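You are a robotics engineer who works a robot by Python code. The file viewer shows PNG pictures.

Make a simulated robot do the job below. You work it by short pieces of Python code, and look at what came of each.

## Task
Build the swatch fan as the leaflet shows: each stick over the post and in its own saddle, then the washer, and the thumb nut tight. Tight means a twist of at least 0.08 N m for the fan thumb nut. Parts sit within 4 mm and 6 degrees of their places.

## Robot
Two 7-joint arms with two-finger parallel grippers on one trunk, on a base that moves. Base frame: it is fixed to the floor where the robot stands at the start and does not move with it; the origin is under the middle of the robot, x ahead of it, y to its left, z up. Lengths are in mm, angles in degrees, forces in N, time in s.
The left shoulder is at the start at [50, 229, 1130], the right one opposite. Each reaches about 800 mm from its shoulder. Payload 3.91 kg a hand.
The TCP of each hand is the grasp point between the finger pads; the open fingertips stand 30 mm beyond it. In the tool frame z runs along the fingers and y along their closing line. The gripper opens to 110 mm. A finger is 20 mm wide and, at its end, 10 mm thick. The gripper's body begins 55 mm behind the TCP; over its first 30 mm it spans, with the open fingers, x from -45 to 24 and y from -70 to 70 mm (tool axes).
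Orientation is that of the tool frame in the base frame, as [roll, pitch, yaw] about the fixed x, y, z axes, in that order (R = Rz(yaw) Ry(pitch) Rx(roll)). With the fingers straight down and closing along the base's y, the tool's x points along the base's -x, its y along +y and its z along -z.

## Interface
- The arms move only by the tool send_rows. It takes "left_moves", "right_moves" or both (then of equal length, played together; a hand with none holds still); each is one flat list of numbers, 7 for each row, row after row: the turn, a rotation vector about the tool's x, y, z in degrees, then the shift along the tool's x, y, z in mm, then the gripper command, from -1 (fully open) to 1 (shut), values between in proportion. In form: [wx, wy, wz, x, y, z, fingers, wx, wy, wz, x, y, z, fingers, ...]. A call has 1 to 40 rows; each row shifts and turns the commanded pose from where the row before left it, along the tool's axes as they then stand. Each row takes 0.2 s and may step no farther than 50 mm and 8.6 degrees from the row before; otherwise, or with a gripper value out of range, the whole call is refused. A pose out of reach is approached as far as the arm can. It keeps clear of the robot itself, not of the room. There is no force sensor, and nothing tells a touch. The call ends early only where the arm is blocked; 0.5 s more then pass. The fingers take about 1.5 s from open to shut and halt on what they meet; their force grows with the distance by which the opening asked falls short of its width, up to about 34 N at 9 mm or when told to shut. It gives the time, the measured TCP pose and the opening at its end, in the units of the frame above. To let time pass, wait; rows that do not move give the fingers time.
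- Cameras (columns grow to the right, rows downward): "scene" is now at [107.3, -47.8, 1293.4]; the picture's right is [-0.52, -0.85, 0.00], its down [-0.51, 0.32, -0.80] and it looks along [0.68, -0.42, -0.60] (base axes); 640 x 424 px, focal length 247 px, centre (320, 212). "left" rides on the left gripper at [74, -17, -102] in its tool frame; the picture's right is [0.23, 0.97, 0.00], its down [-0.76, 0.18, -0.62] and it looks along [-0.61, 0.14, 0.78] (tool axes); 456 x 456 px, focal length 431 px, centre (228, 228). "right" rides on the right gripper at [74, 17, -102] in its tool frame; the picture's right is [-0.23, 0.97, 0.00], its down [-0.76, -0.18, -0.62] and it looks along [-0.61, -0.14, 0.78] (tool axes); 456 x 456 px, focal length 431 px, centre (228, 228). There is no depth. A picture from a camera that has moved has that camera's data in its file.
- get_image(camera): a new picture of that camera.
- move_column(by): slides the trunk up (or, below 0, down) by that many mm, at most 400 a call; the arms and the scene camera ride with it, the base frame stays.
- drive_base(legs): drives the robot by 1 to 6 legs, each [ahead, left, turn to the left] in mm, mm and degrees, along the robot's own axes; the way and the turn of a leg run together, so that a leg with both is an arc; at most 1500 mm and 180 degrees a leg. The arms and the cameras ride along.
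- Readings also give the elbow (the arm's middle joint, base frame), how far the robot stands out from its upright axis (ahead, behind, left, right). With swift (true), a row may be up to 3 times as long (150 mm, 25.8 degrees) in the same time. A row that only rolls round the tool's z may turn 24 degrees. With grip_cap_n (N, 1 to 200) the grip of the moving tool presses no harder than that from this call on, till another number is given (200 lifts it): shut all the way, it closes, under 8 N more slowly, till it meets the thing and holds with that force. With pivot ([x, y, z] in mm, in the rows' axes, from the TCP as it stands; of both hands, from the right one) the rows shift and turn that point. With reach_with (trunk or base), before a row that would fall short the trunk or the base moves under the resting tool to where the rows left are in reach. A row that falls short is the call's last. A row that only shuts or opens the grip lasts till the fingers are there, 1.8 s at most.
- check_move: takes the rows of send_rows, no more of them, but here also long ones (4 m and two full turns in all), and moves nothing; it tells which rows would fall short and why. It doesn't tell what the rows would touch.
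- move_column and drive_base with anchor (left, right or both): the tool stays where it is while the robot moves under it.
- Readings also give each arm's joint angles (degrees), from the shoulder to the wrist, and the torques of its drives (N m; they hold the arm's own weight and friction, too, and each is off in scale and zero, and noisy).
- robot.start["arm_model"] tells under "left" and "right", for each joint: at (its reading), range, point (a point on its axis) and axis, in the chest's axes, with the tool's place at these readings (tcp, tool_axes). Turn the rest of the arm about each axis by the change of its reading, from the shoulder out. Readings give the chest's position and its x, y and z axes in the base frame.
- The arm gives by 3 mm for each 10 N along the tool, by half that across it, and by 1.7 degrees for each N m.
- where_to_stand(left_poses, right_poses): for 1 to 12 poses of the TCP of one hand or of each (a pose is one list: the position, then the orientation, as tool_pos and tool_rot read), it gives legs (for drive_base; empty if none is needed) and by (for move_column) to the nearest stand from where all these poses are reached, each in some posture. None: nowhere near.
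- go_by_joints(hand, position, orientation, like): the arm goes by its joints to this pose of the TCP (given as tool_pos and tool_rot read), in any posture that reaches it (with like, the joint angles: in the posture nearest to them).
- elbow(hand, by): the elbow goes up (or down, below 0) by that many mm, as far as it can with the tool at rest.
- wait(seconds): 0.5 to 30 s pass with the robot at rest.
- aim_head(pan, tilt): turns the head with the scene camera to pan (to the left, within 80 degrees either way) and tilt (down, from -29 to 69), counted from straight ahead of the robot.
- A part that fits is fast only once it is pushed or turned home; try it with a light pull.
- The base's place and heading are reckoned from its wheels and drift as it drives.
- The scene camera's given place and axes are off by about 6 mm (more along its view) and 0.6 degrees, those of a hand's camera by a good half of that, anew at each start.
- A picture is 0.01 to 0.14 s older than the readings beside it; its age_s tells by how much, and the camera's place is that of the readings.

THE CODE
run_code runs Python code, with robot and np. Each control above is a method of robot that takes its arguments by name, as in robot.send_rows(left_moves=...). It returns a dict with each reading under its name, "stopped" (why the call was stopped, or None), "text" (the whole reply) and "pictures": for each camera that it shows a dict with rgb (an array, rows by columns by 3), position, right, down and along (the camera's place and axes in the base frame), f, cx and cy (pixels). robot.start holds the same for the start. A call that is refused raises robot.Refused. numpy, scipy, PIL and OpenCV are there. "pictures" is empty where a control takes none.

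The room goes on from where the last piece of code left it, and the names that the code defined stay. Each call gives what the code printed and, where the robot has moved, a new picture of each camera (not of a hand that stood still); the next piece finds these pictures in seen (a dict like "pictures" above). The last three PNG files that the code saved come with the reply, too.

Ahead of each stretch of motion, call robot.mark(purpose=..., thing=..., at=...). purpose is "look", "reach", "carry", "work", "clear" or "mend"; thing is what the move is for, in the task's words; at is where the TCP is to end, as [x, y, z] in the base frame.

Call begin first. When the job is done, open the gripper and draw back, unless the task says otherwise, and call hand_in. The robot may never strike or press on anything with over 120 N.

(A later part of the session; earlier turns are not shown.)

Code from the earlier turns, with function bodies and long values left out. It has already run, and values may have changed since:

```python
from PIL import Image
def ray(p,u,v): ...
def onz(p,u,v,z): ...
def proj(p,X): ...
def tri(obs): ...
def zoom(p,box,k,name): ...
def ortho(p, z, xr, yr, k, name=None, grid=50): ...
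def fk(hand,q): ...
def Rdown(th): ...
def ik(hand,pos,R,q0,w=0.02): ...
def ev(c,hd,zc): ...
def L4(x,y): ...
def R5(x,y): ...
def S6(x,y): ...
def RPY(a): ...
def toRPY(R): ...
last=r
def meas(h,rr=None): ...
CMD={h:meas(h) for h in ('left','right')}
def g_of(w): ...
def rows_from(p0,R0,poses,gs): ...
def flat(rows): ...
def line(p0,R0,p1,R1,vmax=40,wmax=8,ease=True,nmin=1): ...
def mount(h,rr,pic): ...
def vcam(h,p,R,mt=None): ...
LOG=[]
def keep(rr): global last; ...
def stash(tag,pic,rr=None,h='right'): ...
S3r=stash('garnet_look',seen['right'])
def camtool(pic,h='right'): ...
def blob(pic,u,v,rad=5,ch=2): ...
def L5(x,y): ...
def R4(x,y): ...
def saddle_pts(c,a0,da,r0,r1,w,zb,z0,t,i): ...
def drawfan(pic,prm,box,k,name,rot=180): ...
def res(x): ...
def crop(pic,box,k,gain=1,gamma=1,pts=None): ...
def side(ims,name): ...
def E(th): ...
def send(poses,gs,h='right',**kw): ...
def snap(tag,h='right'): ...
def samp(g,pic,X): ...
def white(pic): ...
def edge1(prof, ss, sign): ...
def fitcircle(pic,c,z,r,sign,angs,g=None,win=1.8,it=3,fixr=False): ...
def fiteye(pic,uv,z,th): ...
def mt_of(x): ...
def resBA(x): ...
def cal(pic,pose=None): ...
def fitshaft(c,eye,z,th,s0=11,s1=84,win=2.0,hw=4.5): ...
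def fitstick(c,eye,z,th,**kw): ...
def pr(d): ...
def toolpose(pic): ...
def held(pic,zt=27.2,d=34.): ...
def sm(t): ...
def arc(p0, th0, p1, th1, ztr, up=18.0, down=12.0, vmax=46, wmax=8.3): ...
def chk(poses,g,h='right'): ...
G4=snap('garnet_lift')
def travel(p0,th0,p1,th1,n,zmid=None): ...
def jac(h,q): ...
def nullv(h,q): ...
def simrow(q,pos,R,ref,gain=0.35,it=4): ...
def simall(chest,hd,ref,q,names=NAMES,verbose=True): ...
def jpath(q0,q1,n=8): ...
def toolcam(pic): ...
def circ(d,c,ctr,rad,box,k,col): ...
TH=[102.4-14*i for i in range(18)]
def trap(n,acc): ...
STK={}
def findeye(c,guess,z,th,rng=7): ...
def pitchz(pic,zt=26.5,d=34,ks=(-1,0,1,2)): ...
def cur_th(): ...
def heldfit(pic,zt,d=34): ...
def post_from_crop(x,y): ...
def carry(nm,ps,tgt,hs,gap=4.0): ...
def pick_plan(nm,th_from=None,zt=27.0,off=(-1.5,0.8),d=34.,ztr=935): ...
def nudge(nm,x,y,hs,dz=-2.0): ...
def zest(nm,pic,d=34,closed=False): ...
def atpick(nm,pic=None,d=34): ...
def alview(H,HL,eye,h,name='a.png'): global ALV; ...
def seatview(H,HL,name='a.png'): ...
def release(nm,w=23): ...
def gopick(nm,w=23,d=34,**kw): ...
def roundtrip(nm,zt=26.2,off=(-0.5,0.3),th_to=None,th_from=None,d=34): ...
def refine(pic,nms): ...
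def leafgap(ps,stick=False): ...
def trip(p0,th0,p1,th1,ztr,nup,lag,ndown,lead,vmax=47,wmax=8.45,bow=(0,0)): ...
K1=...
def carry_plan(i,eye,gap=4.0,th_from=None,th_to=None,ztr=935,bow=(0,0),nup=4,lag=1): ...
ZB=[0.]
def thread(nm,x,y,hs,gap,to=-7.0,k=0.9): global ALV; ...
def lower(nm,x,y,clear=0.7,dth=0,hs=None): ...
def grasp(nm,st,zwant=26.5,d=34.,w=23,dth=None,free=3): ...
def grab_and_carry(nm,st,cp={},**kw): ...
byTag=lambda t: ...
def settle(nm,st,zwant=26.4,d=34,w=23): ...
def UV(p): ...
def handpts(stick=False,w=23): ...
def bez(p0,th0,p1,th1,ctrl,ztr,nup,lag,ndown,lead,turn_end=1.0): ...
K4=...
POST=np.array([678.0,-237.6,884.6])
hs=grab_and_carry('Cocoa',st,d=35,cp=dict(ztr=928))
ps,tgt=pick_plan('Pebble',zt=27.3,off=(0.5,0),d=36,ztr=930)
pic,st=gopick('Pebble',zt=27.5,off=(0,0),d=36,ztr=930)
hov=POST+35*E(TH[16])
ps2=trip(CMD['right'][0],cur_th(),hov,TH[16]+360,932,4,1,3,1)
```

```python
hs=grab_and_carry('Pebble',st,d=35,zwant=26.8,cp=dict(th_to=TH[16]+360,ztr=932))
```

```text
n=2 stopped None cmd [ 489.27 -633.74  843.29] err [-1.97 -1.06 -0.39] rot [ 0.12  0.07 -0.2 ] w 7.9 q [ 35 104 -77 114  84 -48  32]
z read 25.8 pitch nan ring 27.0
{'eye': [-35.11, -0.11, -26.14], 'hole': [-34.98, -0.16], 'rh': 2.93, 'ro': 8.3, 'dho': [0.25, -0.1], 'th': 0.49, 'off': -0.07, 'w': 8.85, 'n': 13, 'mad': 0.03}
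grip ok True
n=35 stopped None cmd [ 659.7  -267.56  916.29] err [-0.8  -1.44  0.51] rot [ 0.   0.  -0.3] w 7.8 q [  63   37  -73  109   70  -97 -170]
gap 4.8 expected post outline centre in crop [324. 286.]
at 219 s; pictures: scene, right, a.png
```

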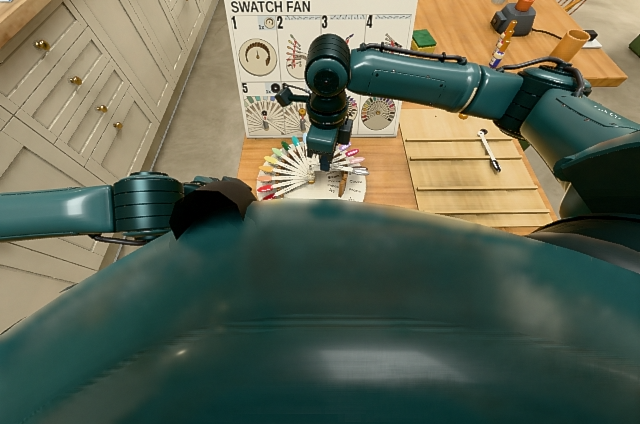

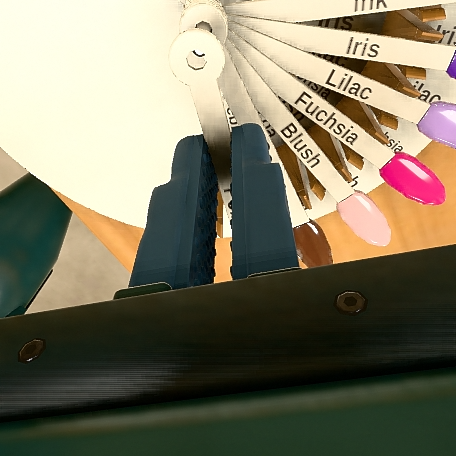

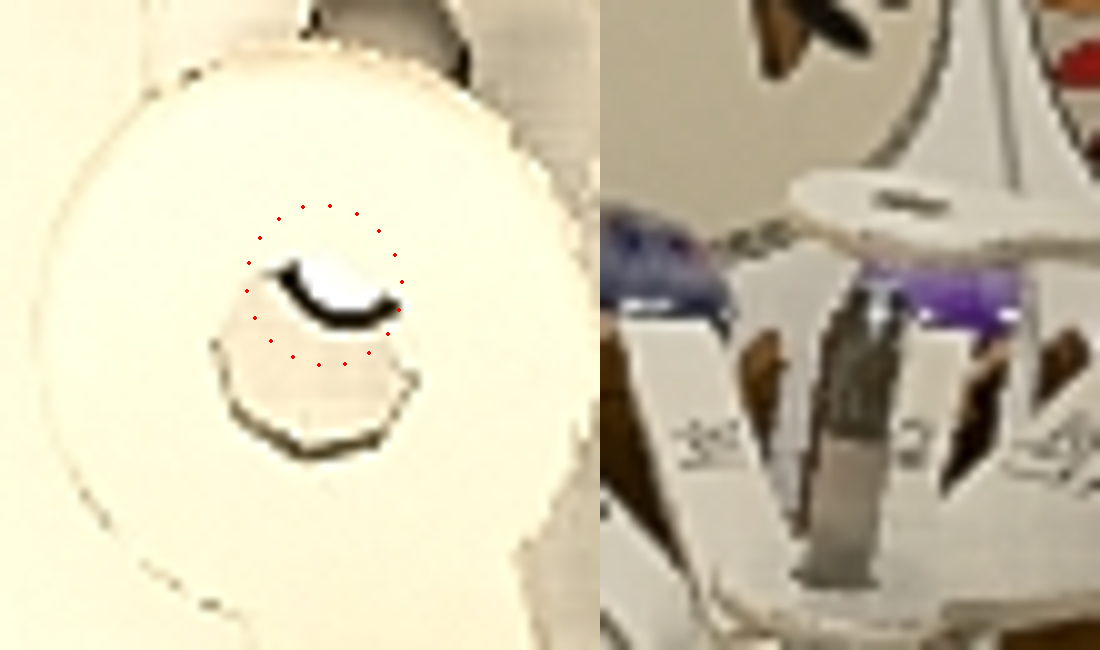

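```python
thread('Pebble',351,255,hs,3.7,k=0.7)
```

```text
post - eye [-1.03  1.21]
true z - commanded -0.6
post in commanded frame [ 679.1  -237.43]
n=4 stopped None cmd [ 660.8  -267.39  905.59] err [-0.8  -1.61 -0.19] rot [ 0.   0.  -0.3] w 7.8 q [  62   37  -74  108   69  -96 -171]
gap -7.0 expected post outline centre in crop [299. 413.]
at 220 s; pictures: scene, right, a.png
```

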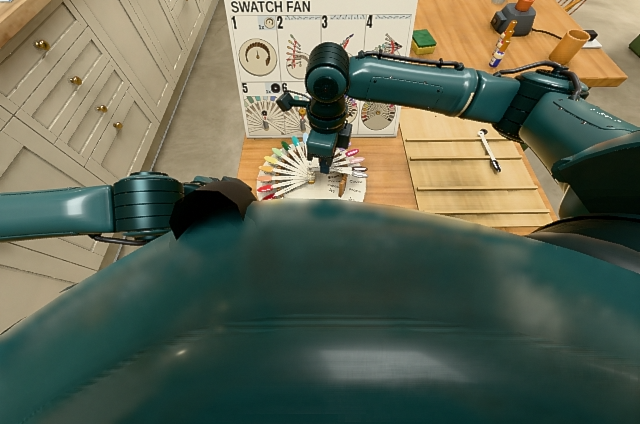

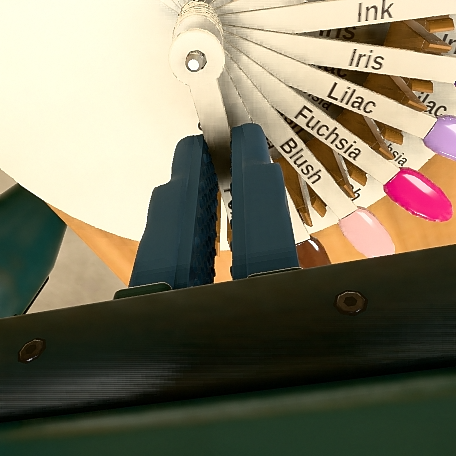

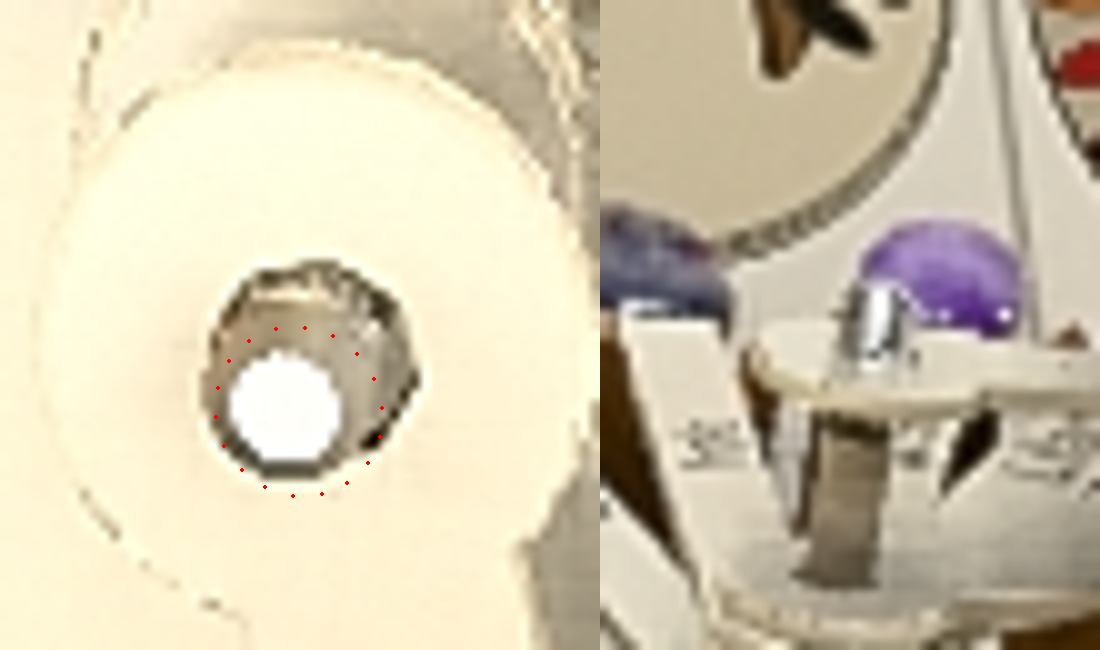

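```python
H,HL=lower('Pebble',287,399,clear=0.6)
release('Pebble')
c3=cal(S3r);stJ=fitstick(c3,STK['Jet'][0],817.3,167);pr(stJ);print(UV(stJ['eye']),UV(STK['Iris'][0]))
STK['Jet']=(stJ['eye']+[-1,0,0],stJ['th'])
ps,tgt=pick_plan('Jet',zt=26.6,off=(0,0),d=38,ztr=930,th_from=TH[16]+360);print(len(ps),leafgap(ps).min(),tgt)
hov=POST+38*E(TH[17]);hov[2]=916.5
ps2=trip(tgt,stJ['th'],hov,TH[17]+360,932,4,1,3,1);t=chk(ps+ps2,1);print(t,leafgap(ps2,True).min())
```

```text
post - eye [-0.47 -0.22]
n=2 stopped None cmd [ 660.84 -266.98  896.12] err [-0.24 -1.12  0.48] rot [ 0.09 -0.05 -0.3 ] w 7.8 q [  61   37  -74  108   68  -95 -171]
n=1 stopped None cmd [ 660.84 -266.98  896.12] err [-0.24 -1.12  0.38] rot [ 0.09 -0.05 -0.3 ] w 22.9 q [  61   37  -74  108   68  -95 -171]
{'eye': [688.8, -726.23, 817.3], 'hole': [688.9, -726.25], 'rh': 2.79, 'ro': 8.28, 'dho': [0.21, -0.04], 'th': 165.82, 'off': -0.13, 'w': 8.87, 'n': 62, 'mad': 0.06}
[ 871.03 -493.11] [ 769.65 -528.04]
16 105 [ 650.95 -716.92  843.9 ]
every row is in reach 102
at 221 s; pictures: scene, right, a.png
```

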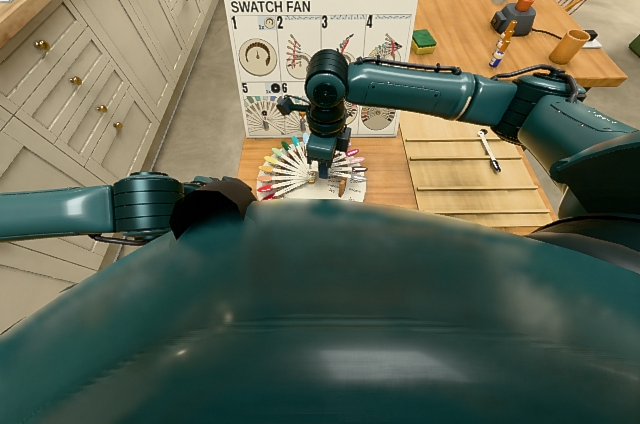

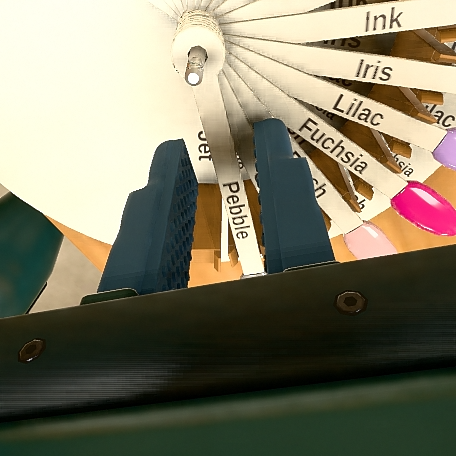

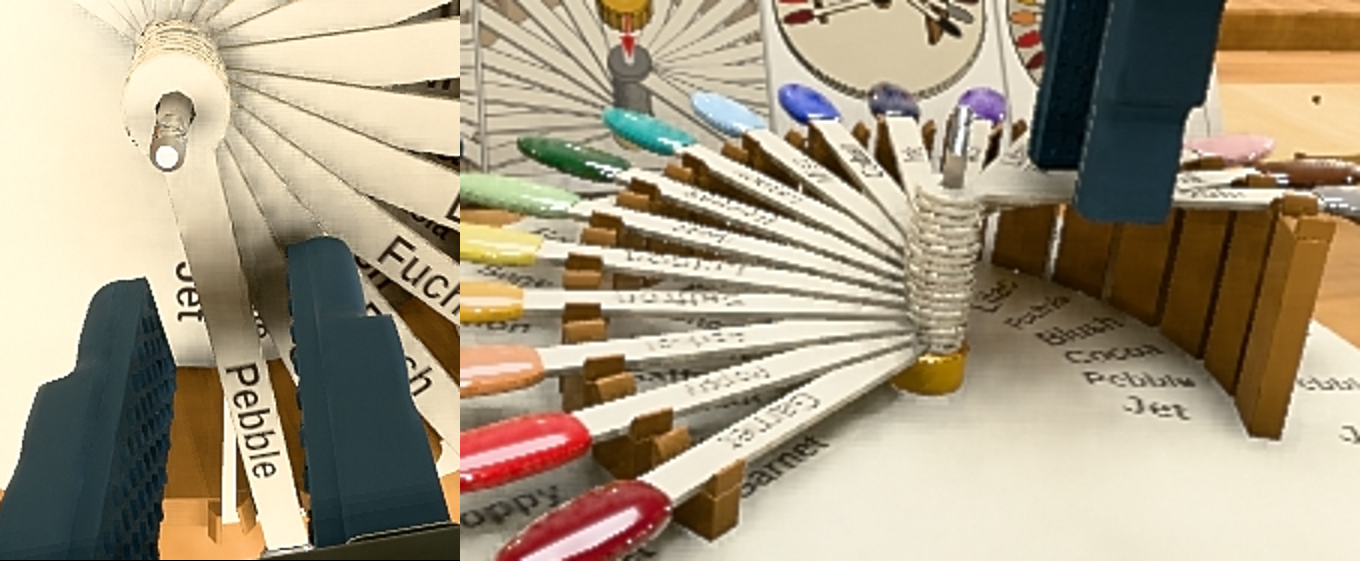

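```python
pic,st=gopick('Jet',zt=26.6,off=(0,0),d=38,ztr=930,th_from=TH[16]+360)
```

```text
n=16 stopped None cmd [ 650.95 -716.92  843.9 ] err [-1.15 -0.28 -1.5 ] rot [-0.17  0.15 -0.42] w 22.9 q [  53   76  -72   70   88  -70 -172]
z read 25.3 pitch nan ring 25.3
{'eye': [-39.44, -0.85, -25.02], 'hole': [-39.33, -0.91], 'rh': 2.88, 'ro': 8.34, 'dho': [0.21, -0.12], 'th': 0.28, 'off': -0.02, 'w': 8.8, 'n': 53, 'mad': 0.07}
at 225 s; pictures: scene, right
```

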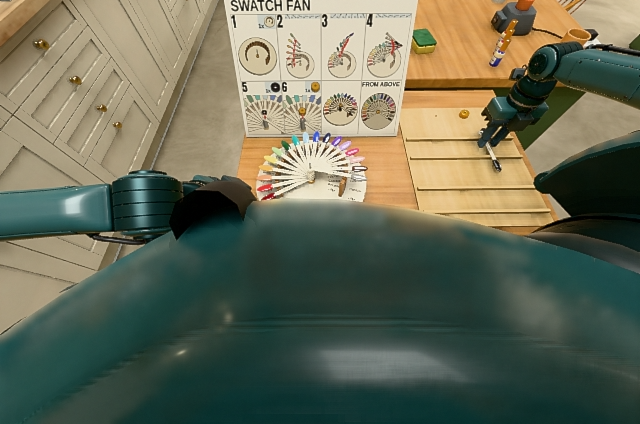

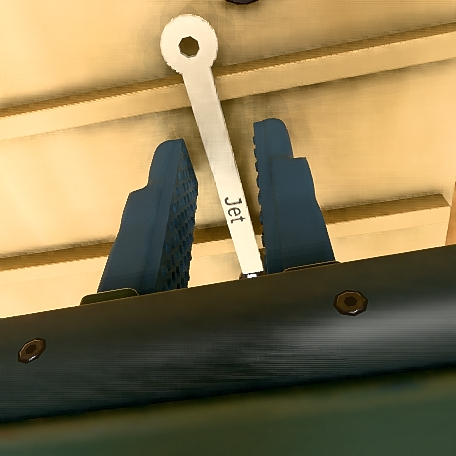

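```python
POST=np.array([678.8,-237.4,884.6])
hs=grab_and_carry('Jet',st,d=39,zwant=26.2,cp=dict(th_to=TH[17]+360,ztr=932))
```

```text
n=2 stopped None cmd [ 651.16 -716.1   845.08] err [-1.46 -0.1  -0.78] rot [-0.17  0.15 -0.42] w 8.0 q [  53   76  -72   70   88  -70 -172]
z read 27.1 pitch nan ring 26.8
{'eye': [-38.82, 0.04, -26.73], 'hole': [-38.68, -0.04], 'rh': 2.91, 'ro': 8.35, 'dho': [0.28, -0.16], 'th': 0.02, 'off': -0.04, 'w': 8.82, 'n': 14, 'mad': 0.05}
grip ok True
n=14 stopped None cmd [ 651.03 -264.53  916.88] err [ 0.97 -0.17  0.22] rot [ 0.14 -0.14 -0.5 ] w 8.0 q [  65   38  -75  111   71  -96 -154]
gap 4.5 expected post outline centre in crop [327. 299.]
at 230 s; pictures: scene, right, a.png
```

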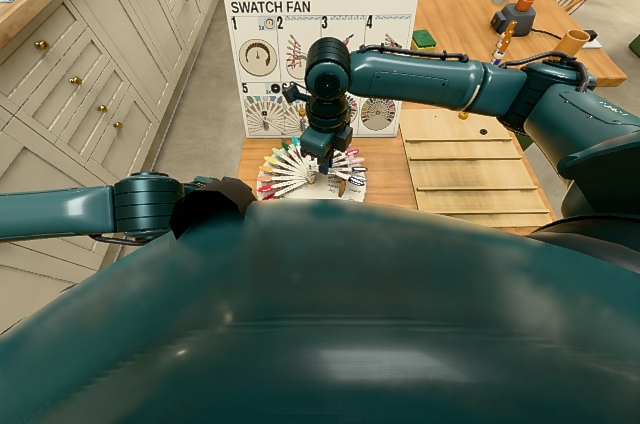

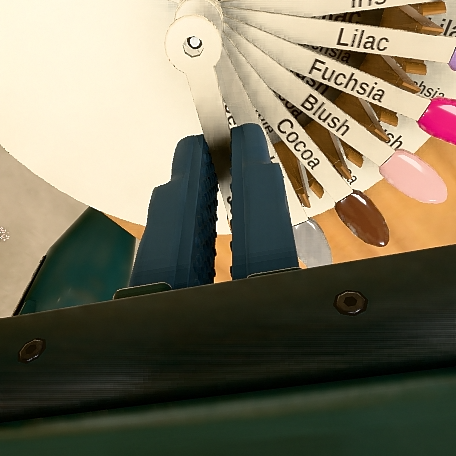

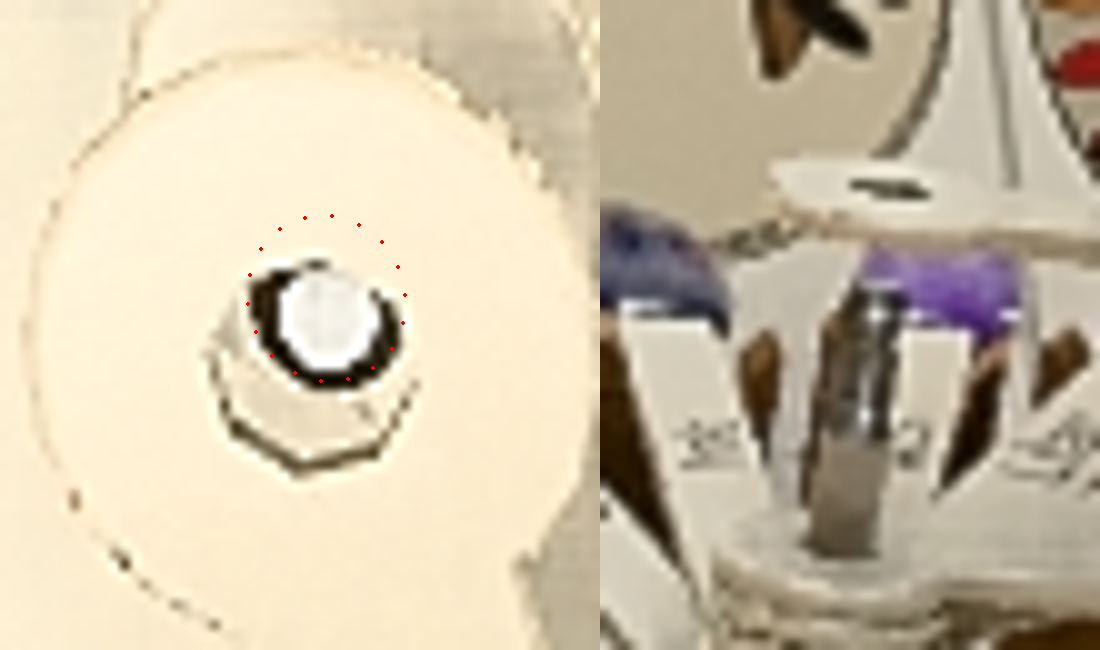

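```python
thread('Jet',329,310,hs,4.6,k=0.7)
```

```text
post - eye [ 0.31 -0.02]
true z - commanded 0.3
post in commanded frame [ 678.63 -237.55]
n=4 stopped None cmd [ 650.87 -264.68  905.28] err [-0.37  0.18 -0.68] rot [ 0.21 -0.07 -0.5 ] w 8.0 q [  64   38  -76  110   70  -94 -155]
gap -7.0 expected post outline centre in crop [299. 415.]
at 231 s; pictures: scene, right, a.png
```

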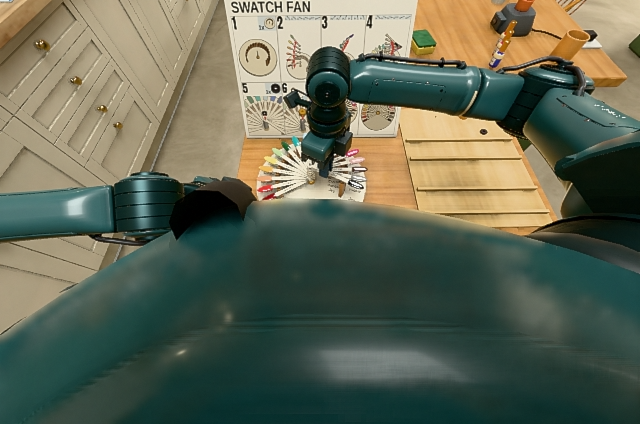

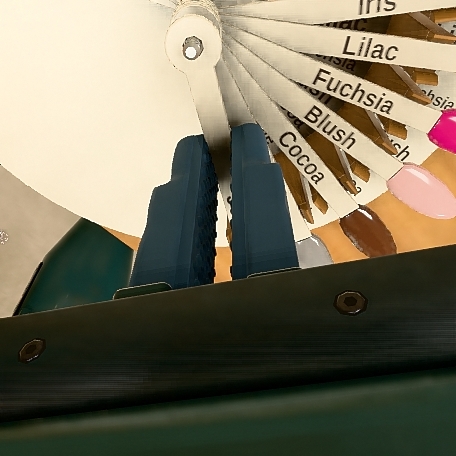

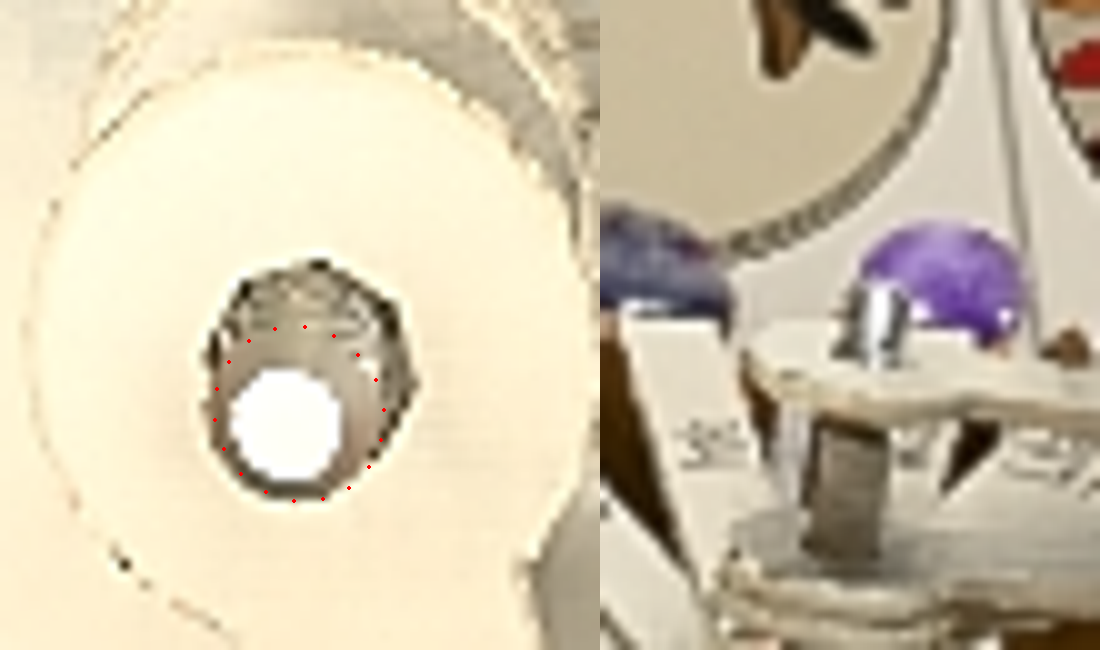

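```python
ZB[0]=0
H,HL=lower('Jet',288,415,clear=0.6)
release('Jet',w=30)
c4=cal(G4)
side([crop(S3r,(132,217,172,257),10),crop(G4,(112,208,152,248),10),crop(K4,(300,165,396,261),5)],'b.png')
print(tri([(c3,*R4(990,243)),(cal(K1),198.5,262)]))
for z in (809,810,811): print(onz(c3,*R4(990,243),z))
```

```text
post - eye [-0.09 -0.31]
n=2 stopped None cmd [ 650.75 -264.45  898.2 ] err [-0.15 -1.45 -1.5 ] rot [ 0.21 -0.07 -0.5 ] w 8.0 q [  63   38  -76  110   69  -93 -155]
n=1 stopped None cmd [ 650.75 -264.45  898.2 ] err [-0.15 -1.45 -1.5 ] rot [ 0.21 -0.07 -0.5 ] w 29.7 q [  63   38  -76  110   69  -93 -155]
(array([ 699.6 , -749.71,  809.44]), [array([-0.8,  0.8]), array([-0.8, -1.6])])
[ 699.48 -748.94  809.  ]
[ 698.85 -748.31  810.  ]
[ 698.23 -747.69  811.  ]
at 232 s; pictures: scene, right, a.png, b.png
```

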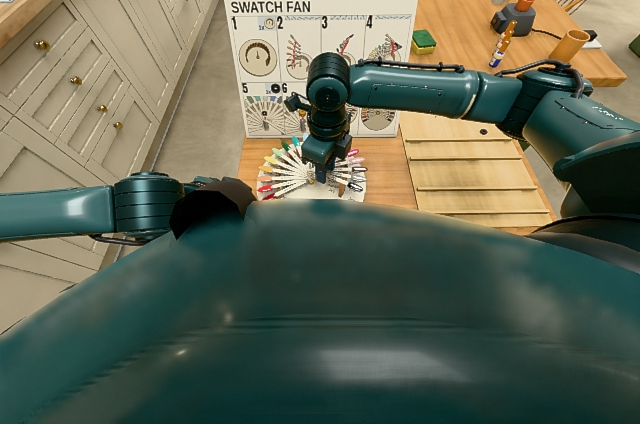

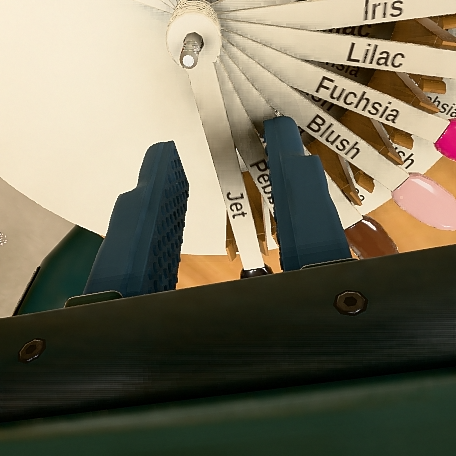

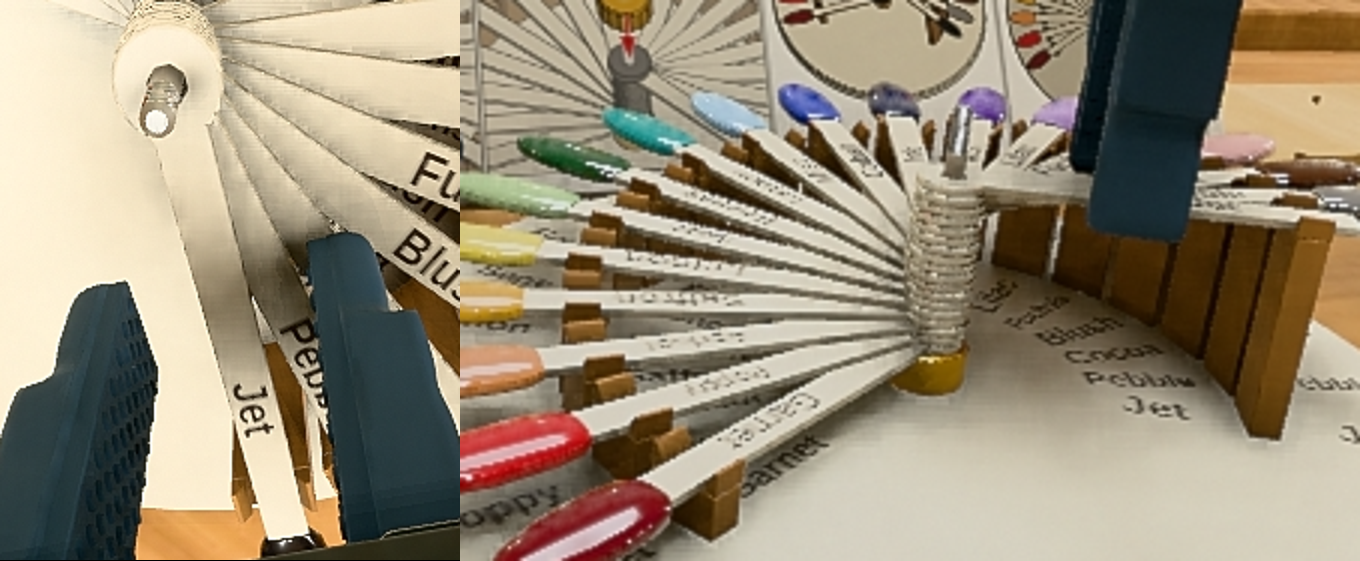

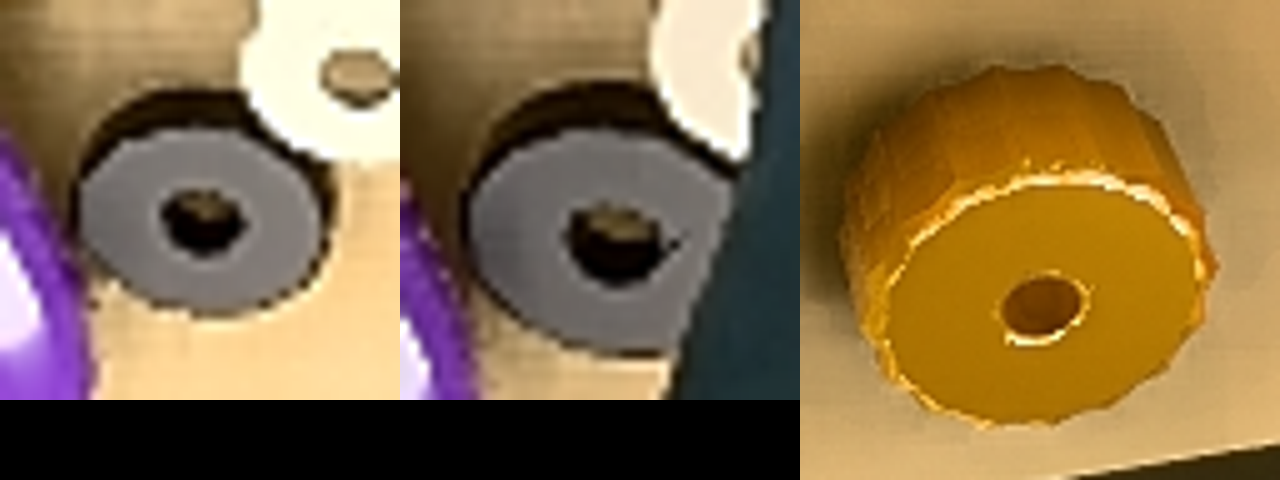

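```python
W=np.array([698.9,-748.5,810.])
tgt=W*[1,1,0]+[0.8,0.3,852]
ps=trip(CMD['right'][0],TH[17]+360,tgt,130,928,2,1,4,1);t=chk(ps+[(tgt-[0,0,18],Rdown(130))],g_of(30));print(t,leafgap(ps).min())
if 'every row' in t:
    robot.mark(purpose="reach",thing="washer",at=list(map(float,tgt-[0,0,16])))
    r=send(ps,g_of(30))
    W1=snap('washer_hover');c=cal(W1,CMD['right'])
    HL=snap('fan18','left')
    side([ortho(c,810,(670,730),(-780,-720),10,grid=10),crop(HL,(20,60,420,290),3).rotate(180)],'a.png')
```

```text
every row is in reach 88
n=16 stopped None cmd [ 699.7 -748.2  852. ] err [-2.5  0.5 -0.3] rot [ 0.15  0.13 -0.4 ] w 29.7 q [  56   63  -63   47   82  -78 -149]
at 236 s; pictures: scene, right, a.png
```

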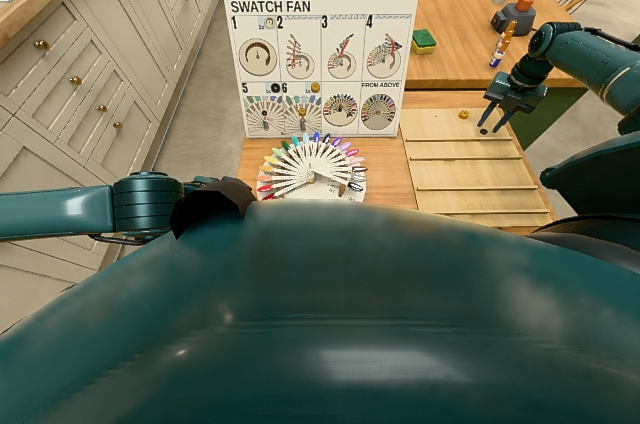

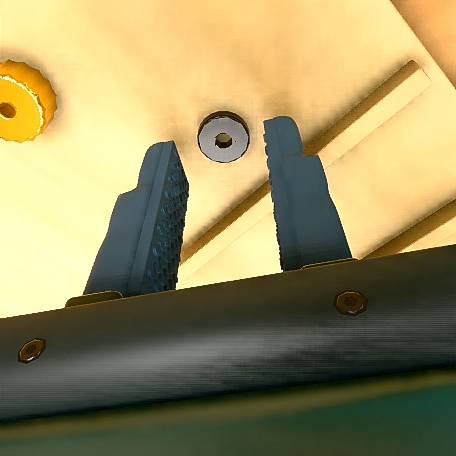

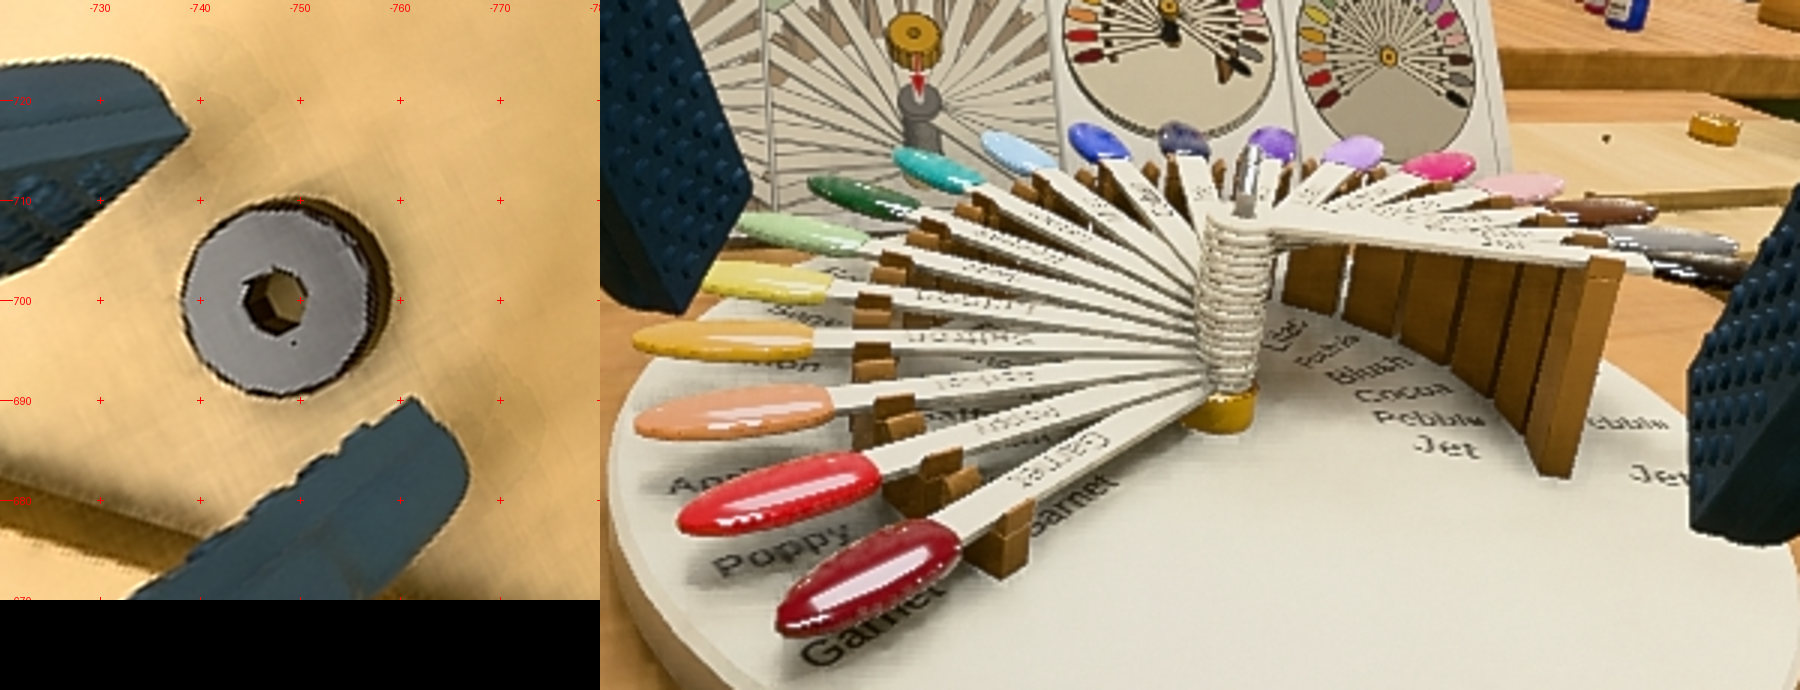

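```python
print(CMD['right'], cur_th())
print(last.keys())
print(last['text'][:2500])
```

```text
(array([ 699.7, -748.2,  852. ]), array([[ 0.64, -0.77, -0.  ],
       [-0.77, -0.64, -0.  ],
       [ 0.  ,  0.  , -1.  ]])) 130.0
dict_keys(['stopped', 'text', 'clock', 'left_tool_pos', 'left_tool_rot', 'left_width', 'left_joint angles', 'left_joint torques', 'left_elbow', 'right_tool_pos', 'right_tool_rot', 'right_width', 'right_joint angles', 'right_joint torques', 'right_elbow', "right joints allow a turn about the tool's z of", 'trunk travel left (down, up)', 'robot x, y, heading', 'stands out', 'chest position', 'chest axes', 'head pan, tilt', 'pictures'])
clock: 235.7
left_tool_pos: [577.0, -106.0, 927.2]
left_tool_rot: [179.9, 34.0, 125.0]
left_width: 110.2
left_joint angles: [77.6, 39.9, -102.8, 135.3, -138.0, 59.1, -128.1]
left_joint torques: [9.84, -1.46, 2.95, 1.14, -0.41, -0.34, -0.09]
left_elbow: [534.7, 274.1, 1128.9]
right_tool_pos: [697.2, -747.7, 851.7]
right_tool_rot: [-180.0, 0.2, -50.4]
right_width: 29.7
right_joint angles: [56.3, 63.4, -63.3, 46.6, 82.5, -77.5, -149.0]
right_joint torques: [10.03, 7.91, 4.06, 0.63, -0.09, 0.07, 0.0]
right_elbow: [428.7, -636.2, 1111.1]
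right joints allow a turn about the tool's z of: [320.0, -20.0]
trunk travel left (down, up): [-409.0, 94.0]
robot x, y, heading: [245.2, -138.5, 0.1]
stands out: [511.0, 295.0, 477.0, 707.0]
chest position: [243.3, -137.8, 1189.3]
chest axes: [[1.0, 0.0018, 0.0001], [-0.0018, 1.0, 0.0], [-0.0001, 0.0, 1.0]]
head pan, tilt: [-18.0, 62.1]
at 236 s; pictures: none, as the robot has not moved
```

```python
P=snap('W2','right')
Image.fromarray(P['rgb']).resize((912,912),Image.BICUBIC).save('a.png')
c=cal(P,CMD['right'])
ortho(c,810,(670,730),(-778,-718),12,'b.png',5)
c2=cal(P,meas('right'))
print(onz(c,228,228,810),onz(c2,228,228,810))
for l in LOG[-8:]: print(l['clock'],l['right_tool_pos'],l['right_tool_rot'],l['right_width'])
```

```text
[ 679.14 -710.66  810.  ] [ 676.86 -710.02  810.  ]
221.4 [660.6, -268.1, 896.5] [180.0, -0.1, 58.1] 22.9
225.1 [649.8, -717.2, 842.4] [179.8, 0.1, -14.6] 22.9
226.4 [649.7, -716.2, 844.3] [179.8, 0.1, -14.6] 8.0
229.6 [652.0, -264.7, 917.1] [-180.0, -0.2, 43.9] 8.0
230.6 [650.5, -264.5, 904.6] [-179.9, -0.2, 43.9] 8.0
231.3 [650.6, -265.9, 896.7] [-179.9, -0.2, 43.9] 8.0
232.1 [650.6, -265.9, 896.7] [-179.9, -0.2, 43.9] 29.7
235.7 [697.2, -747.7, 851.7] [-180.0, 0.2, -50.4] 29.7
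at 236 s; pictures: a.png, b.png
```

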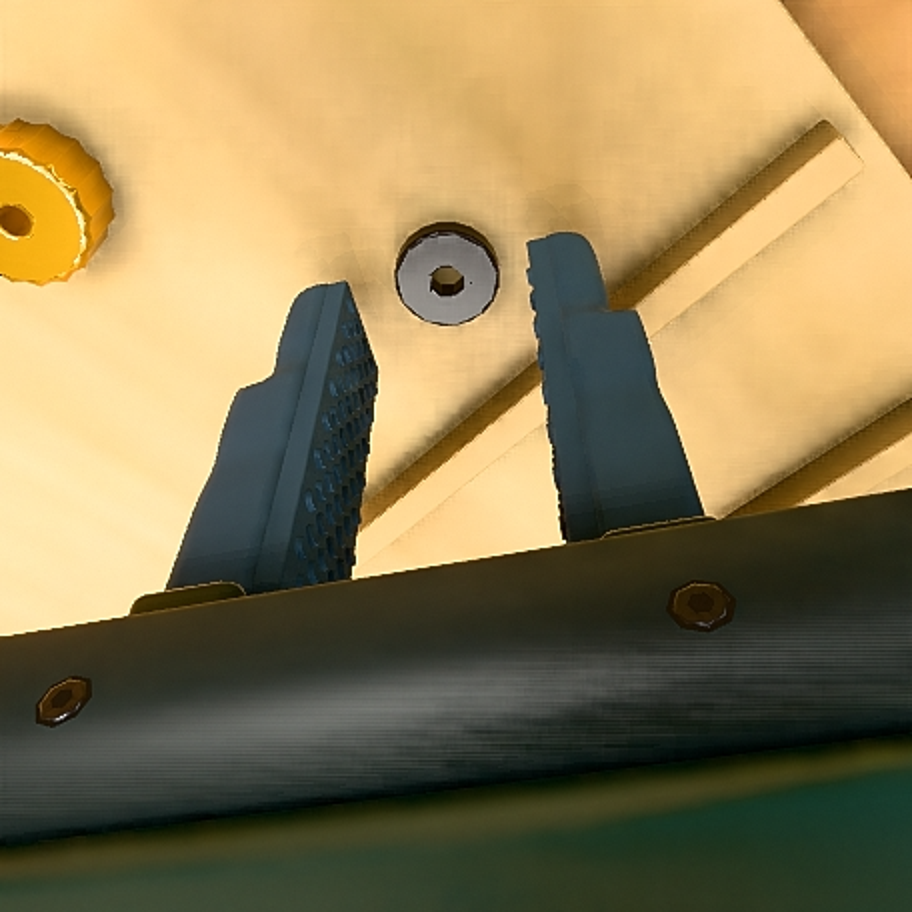

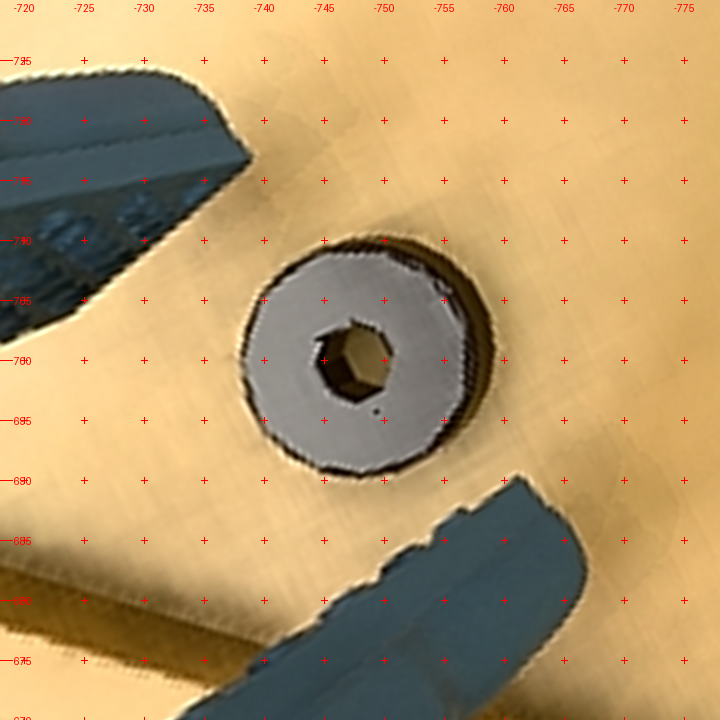

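```python
tgt=np.array([700.0,-747.6,835.5])
robot.mark(purpose='reach',thing='washer',at=list(tgt))
ps=line(*CMD['right'],tgt,Rdown(130),vmax=8,nmin=3)
send(ps,g_of(30)); print(last['right_joint torques'])
P=snap('W3','right')
Image.fromarray(P['rgb']).resize((912,912),Image.BICUBIC).save('a.png')
c=toolcam(P)
ortho(c,-25.5,(-25,25),(-25,25),14,'b.png',5)
```

```text
n=3 stopped None cmd [ 700.  -747.6  835.5] err [-1.3  0.5  0.2] rot [ 0.15  0.13 -0.4 ] w 29.7 q [  55   62  -63   44   82  -76 -150]
[9.6, 7.28, 3.61, -0.24, -0.22, 0.38, -0.13]
at 237 s; pictures: scene, right, a.png, b.png
```

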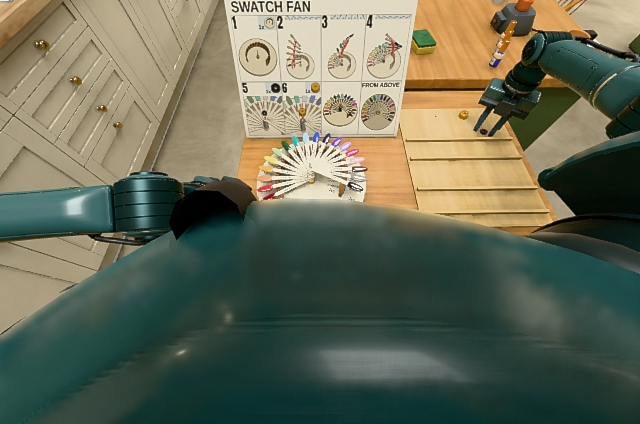

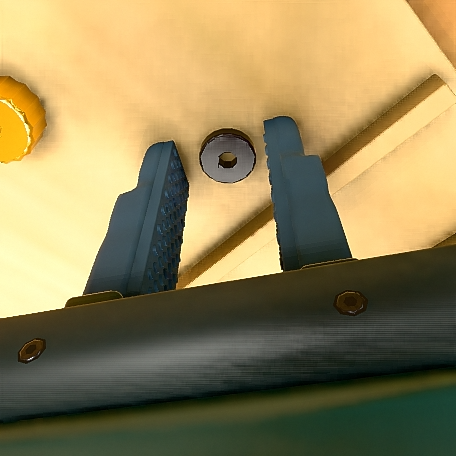

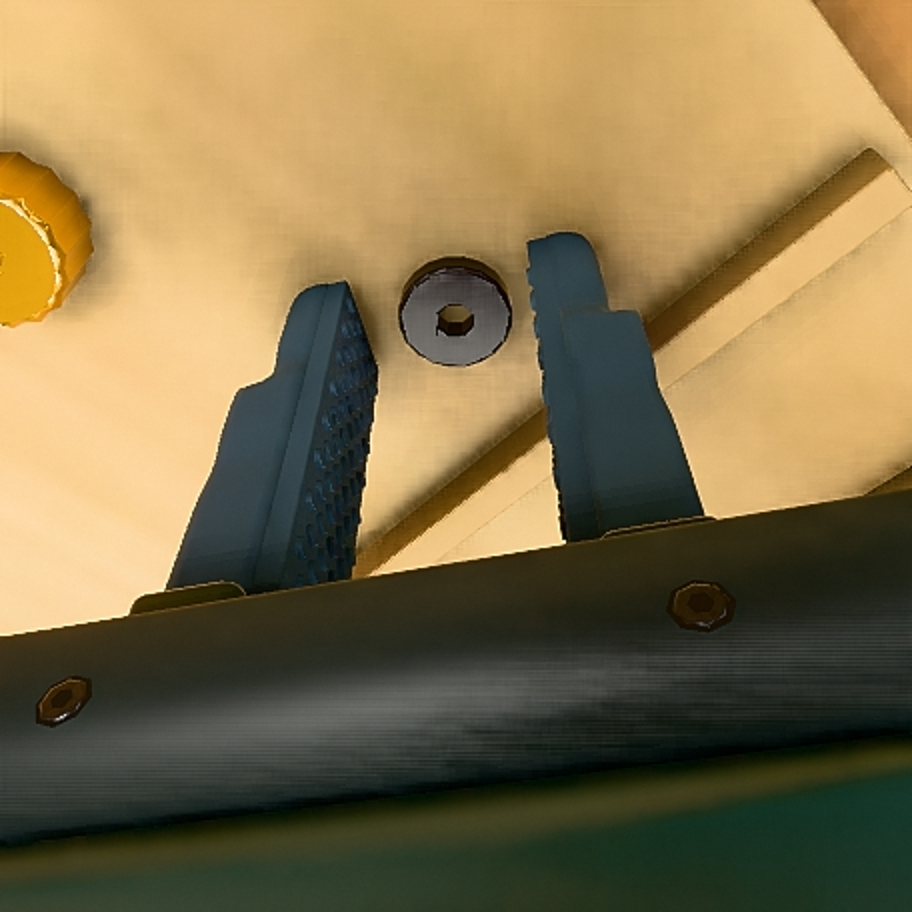

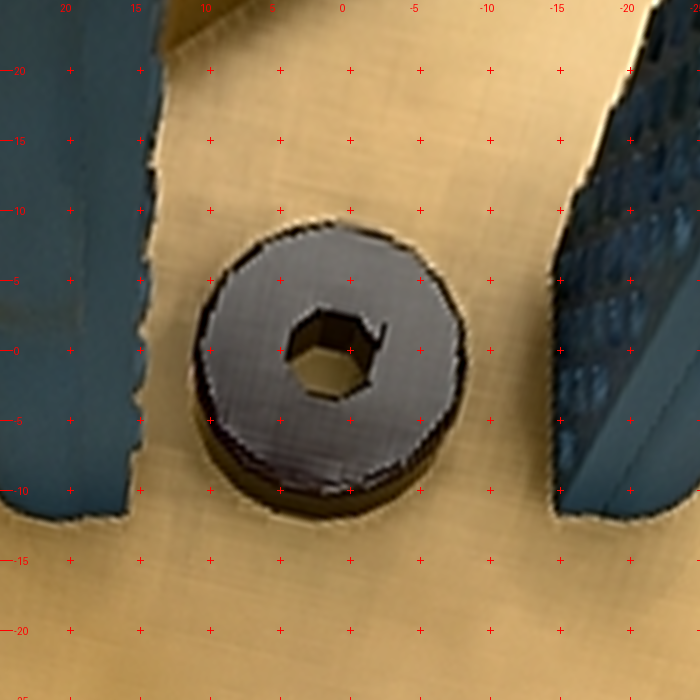

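```python
send([CMD['right']],1,grip_cap_n=18); print(last['right_joint torques'])
P=snap('W4','right')
c=toolcam(P)
side([crop(P,(170,100,290,220),6),ortho(c,-25.5,(-25,25),(-25,25),14,None,5)],'b.png')
```

```text
n=1 stopped None cmd [ 700.  -747.6  835.5] err [-1.6  0.1  0.1] rot [-0.14  0.01 -0.4 ] w 19.0 q [  55   62  -63   45   82  -75 -150]
[9.1, 7.71, 3.53, 0.42, -0.06, 0.01, 0.03]
at 238 s; pictures: scene, right, b.png
```

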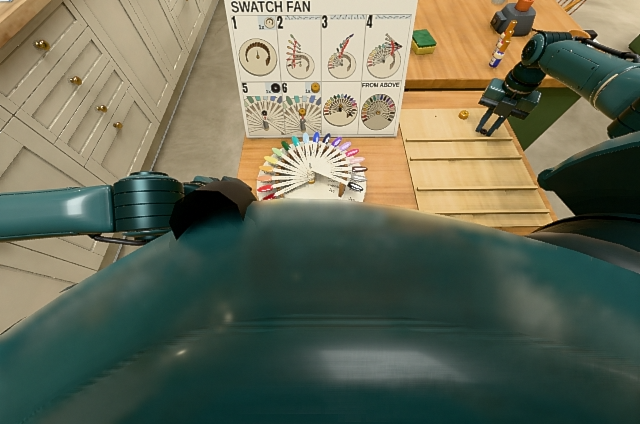

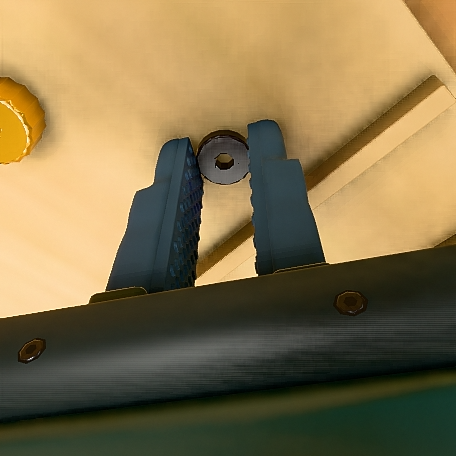

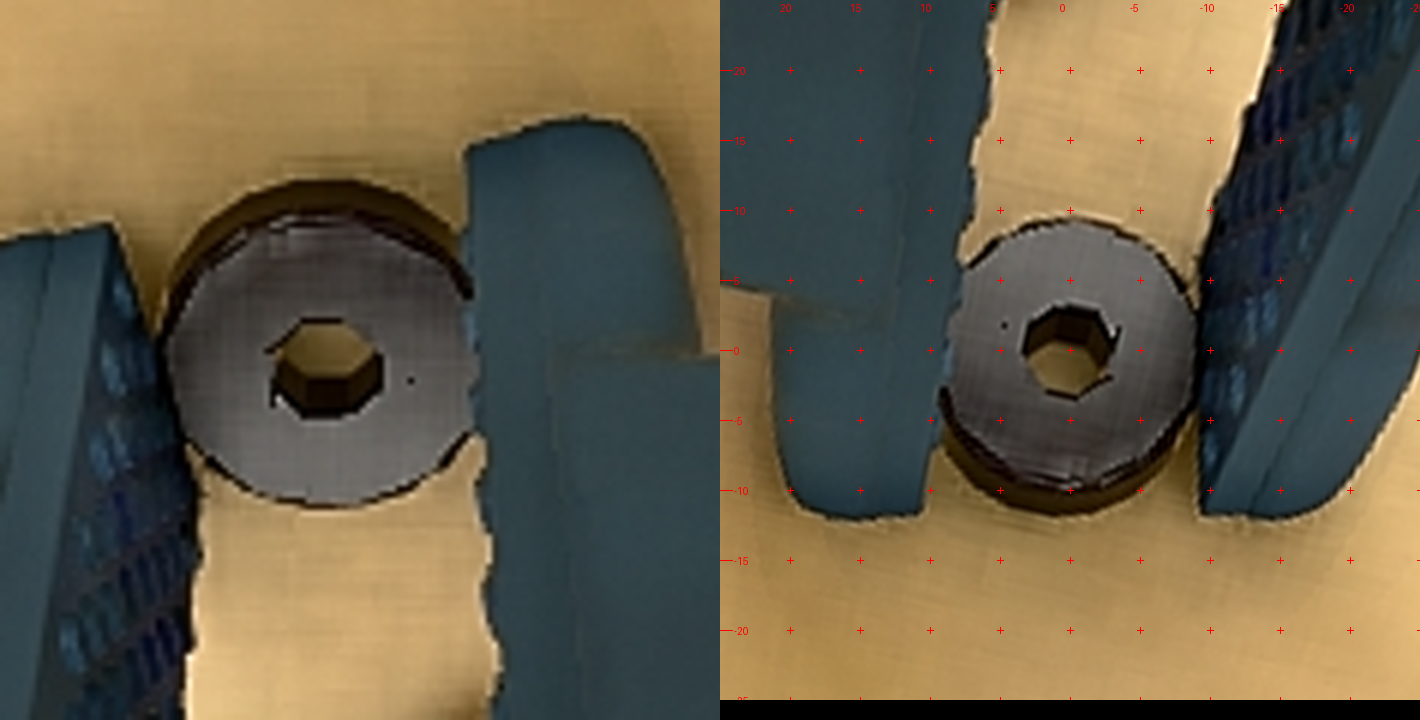

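```python
print(POST)
p1=np.array([678.6,-237.5,884.6+29.6+2.5])
ps=trip(CMD['right'][0],130,p1,130,935,4,1,4,2)
for p,R in ps: print(np.round(p,1))
print(leafgap(ps)); print(chk(ps,1))
```

```text
[ 678.8 -237.4  884.6]
[ 700.  -747.6  862.2]
[ 699.6 -737.2  894.2]
[ 698.4 -709.4  922.7]
[ 696.6 -666.1  935. ]
[ 694.8 -622.7  935. ]
[ 692.9 -579.3  935. ]
[ 691.1 -535.9  935. ]
[ 689.3 -492.6  935. ]
[ 687.5 -449.2  935. ]
[ 685.7 -405.8  935. ]
[ 683.8 -362.4  935. ]
[ 682. -319.  935.]
[ 680.2 -275.7  935. ]
[ 679.  -247.9  932.1]
[ 678.6 -237.5  925.8]
[ 678.6 -237.5  919.6]
[ 678.6 -237.5  916.7]
[163 159 144 121  95  76  79  88 101 114 127 140 153 160 160 157 156]
every row is in reach
at 238 s; pictures: scene
```

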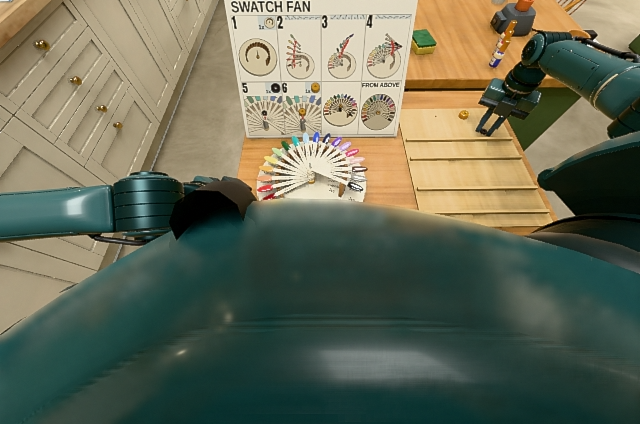

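```python
robot.mark(purpose='carry',thing='washer',at=[678.6,-237.5,900.5])
send(ps,1)
H=snap('WH1','right');HL=snap('WHL1','left')
c=toolcam(H)
side([ortho(c,-25.5,(-25,25),(-25,25),14,None,5),crop(HL,(170,190,240,280),8).rotate(180)],'a.png')
side([Image.fromarray(HL['rgb']).rotate(180).resize((912,912),Image.BICUBIC)],'b.png')
```

```text
n=17 stopped None cmd [ 678.6 -237.5  916.7] err [ 1.2  1.3 -1.2] rot [-0.22 -0.05 -0.4 ] w 18.7 q [ 64  30 -73 102  69 -98 -62]
at 241 s; pictures: scene, right, a.png, b.png
```

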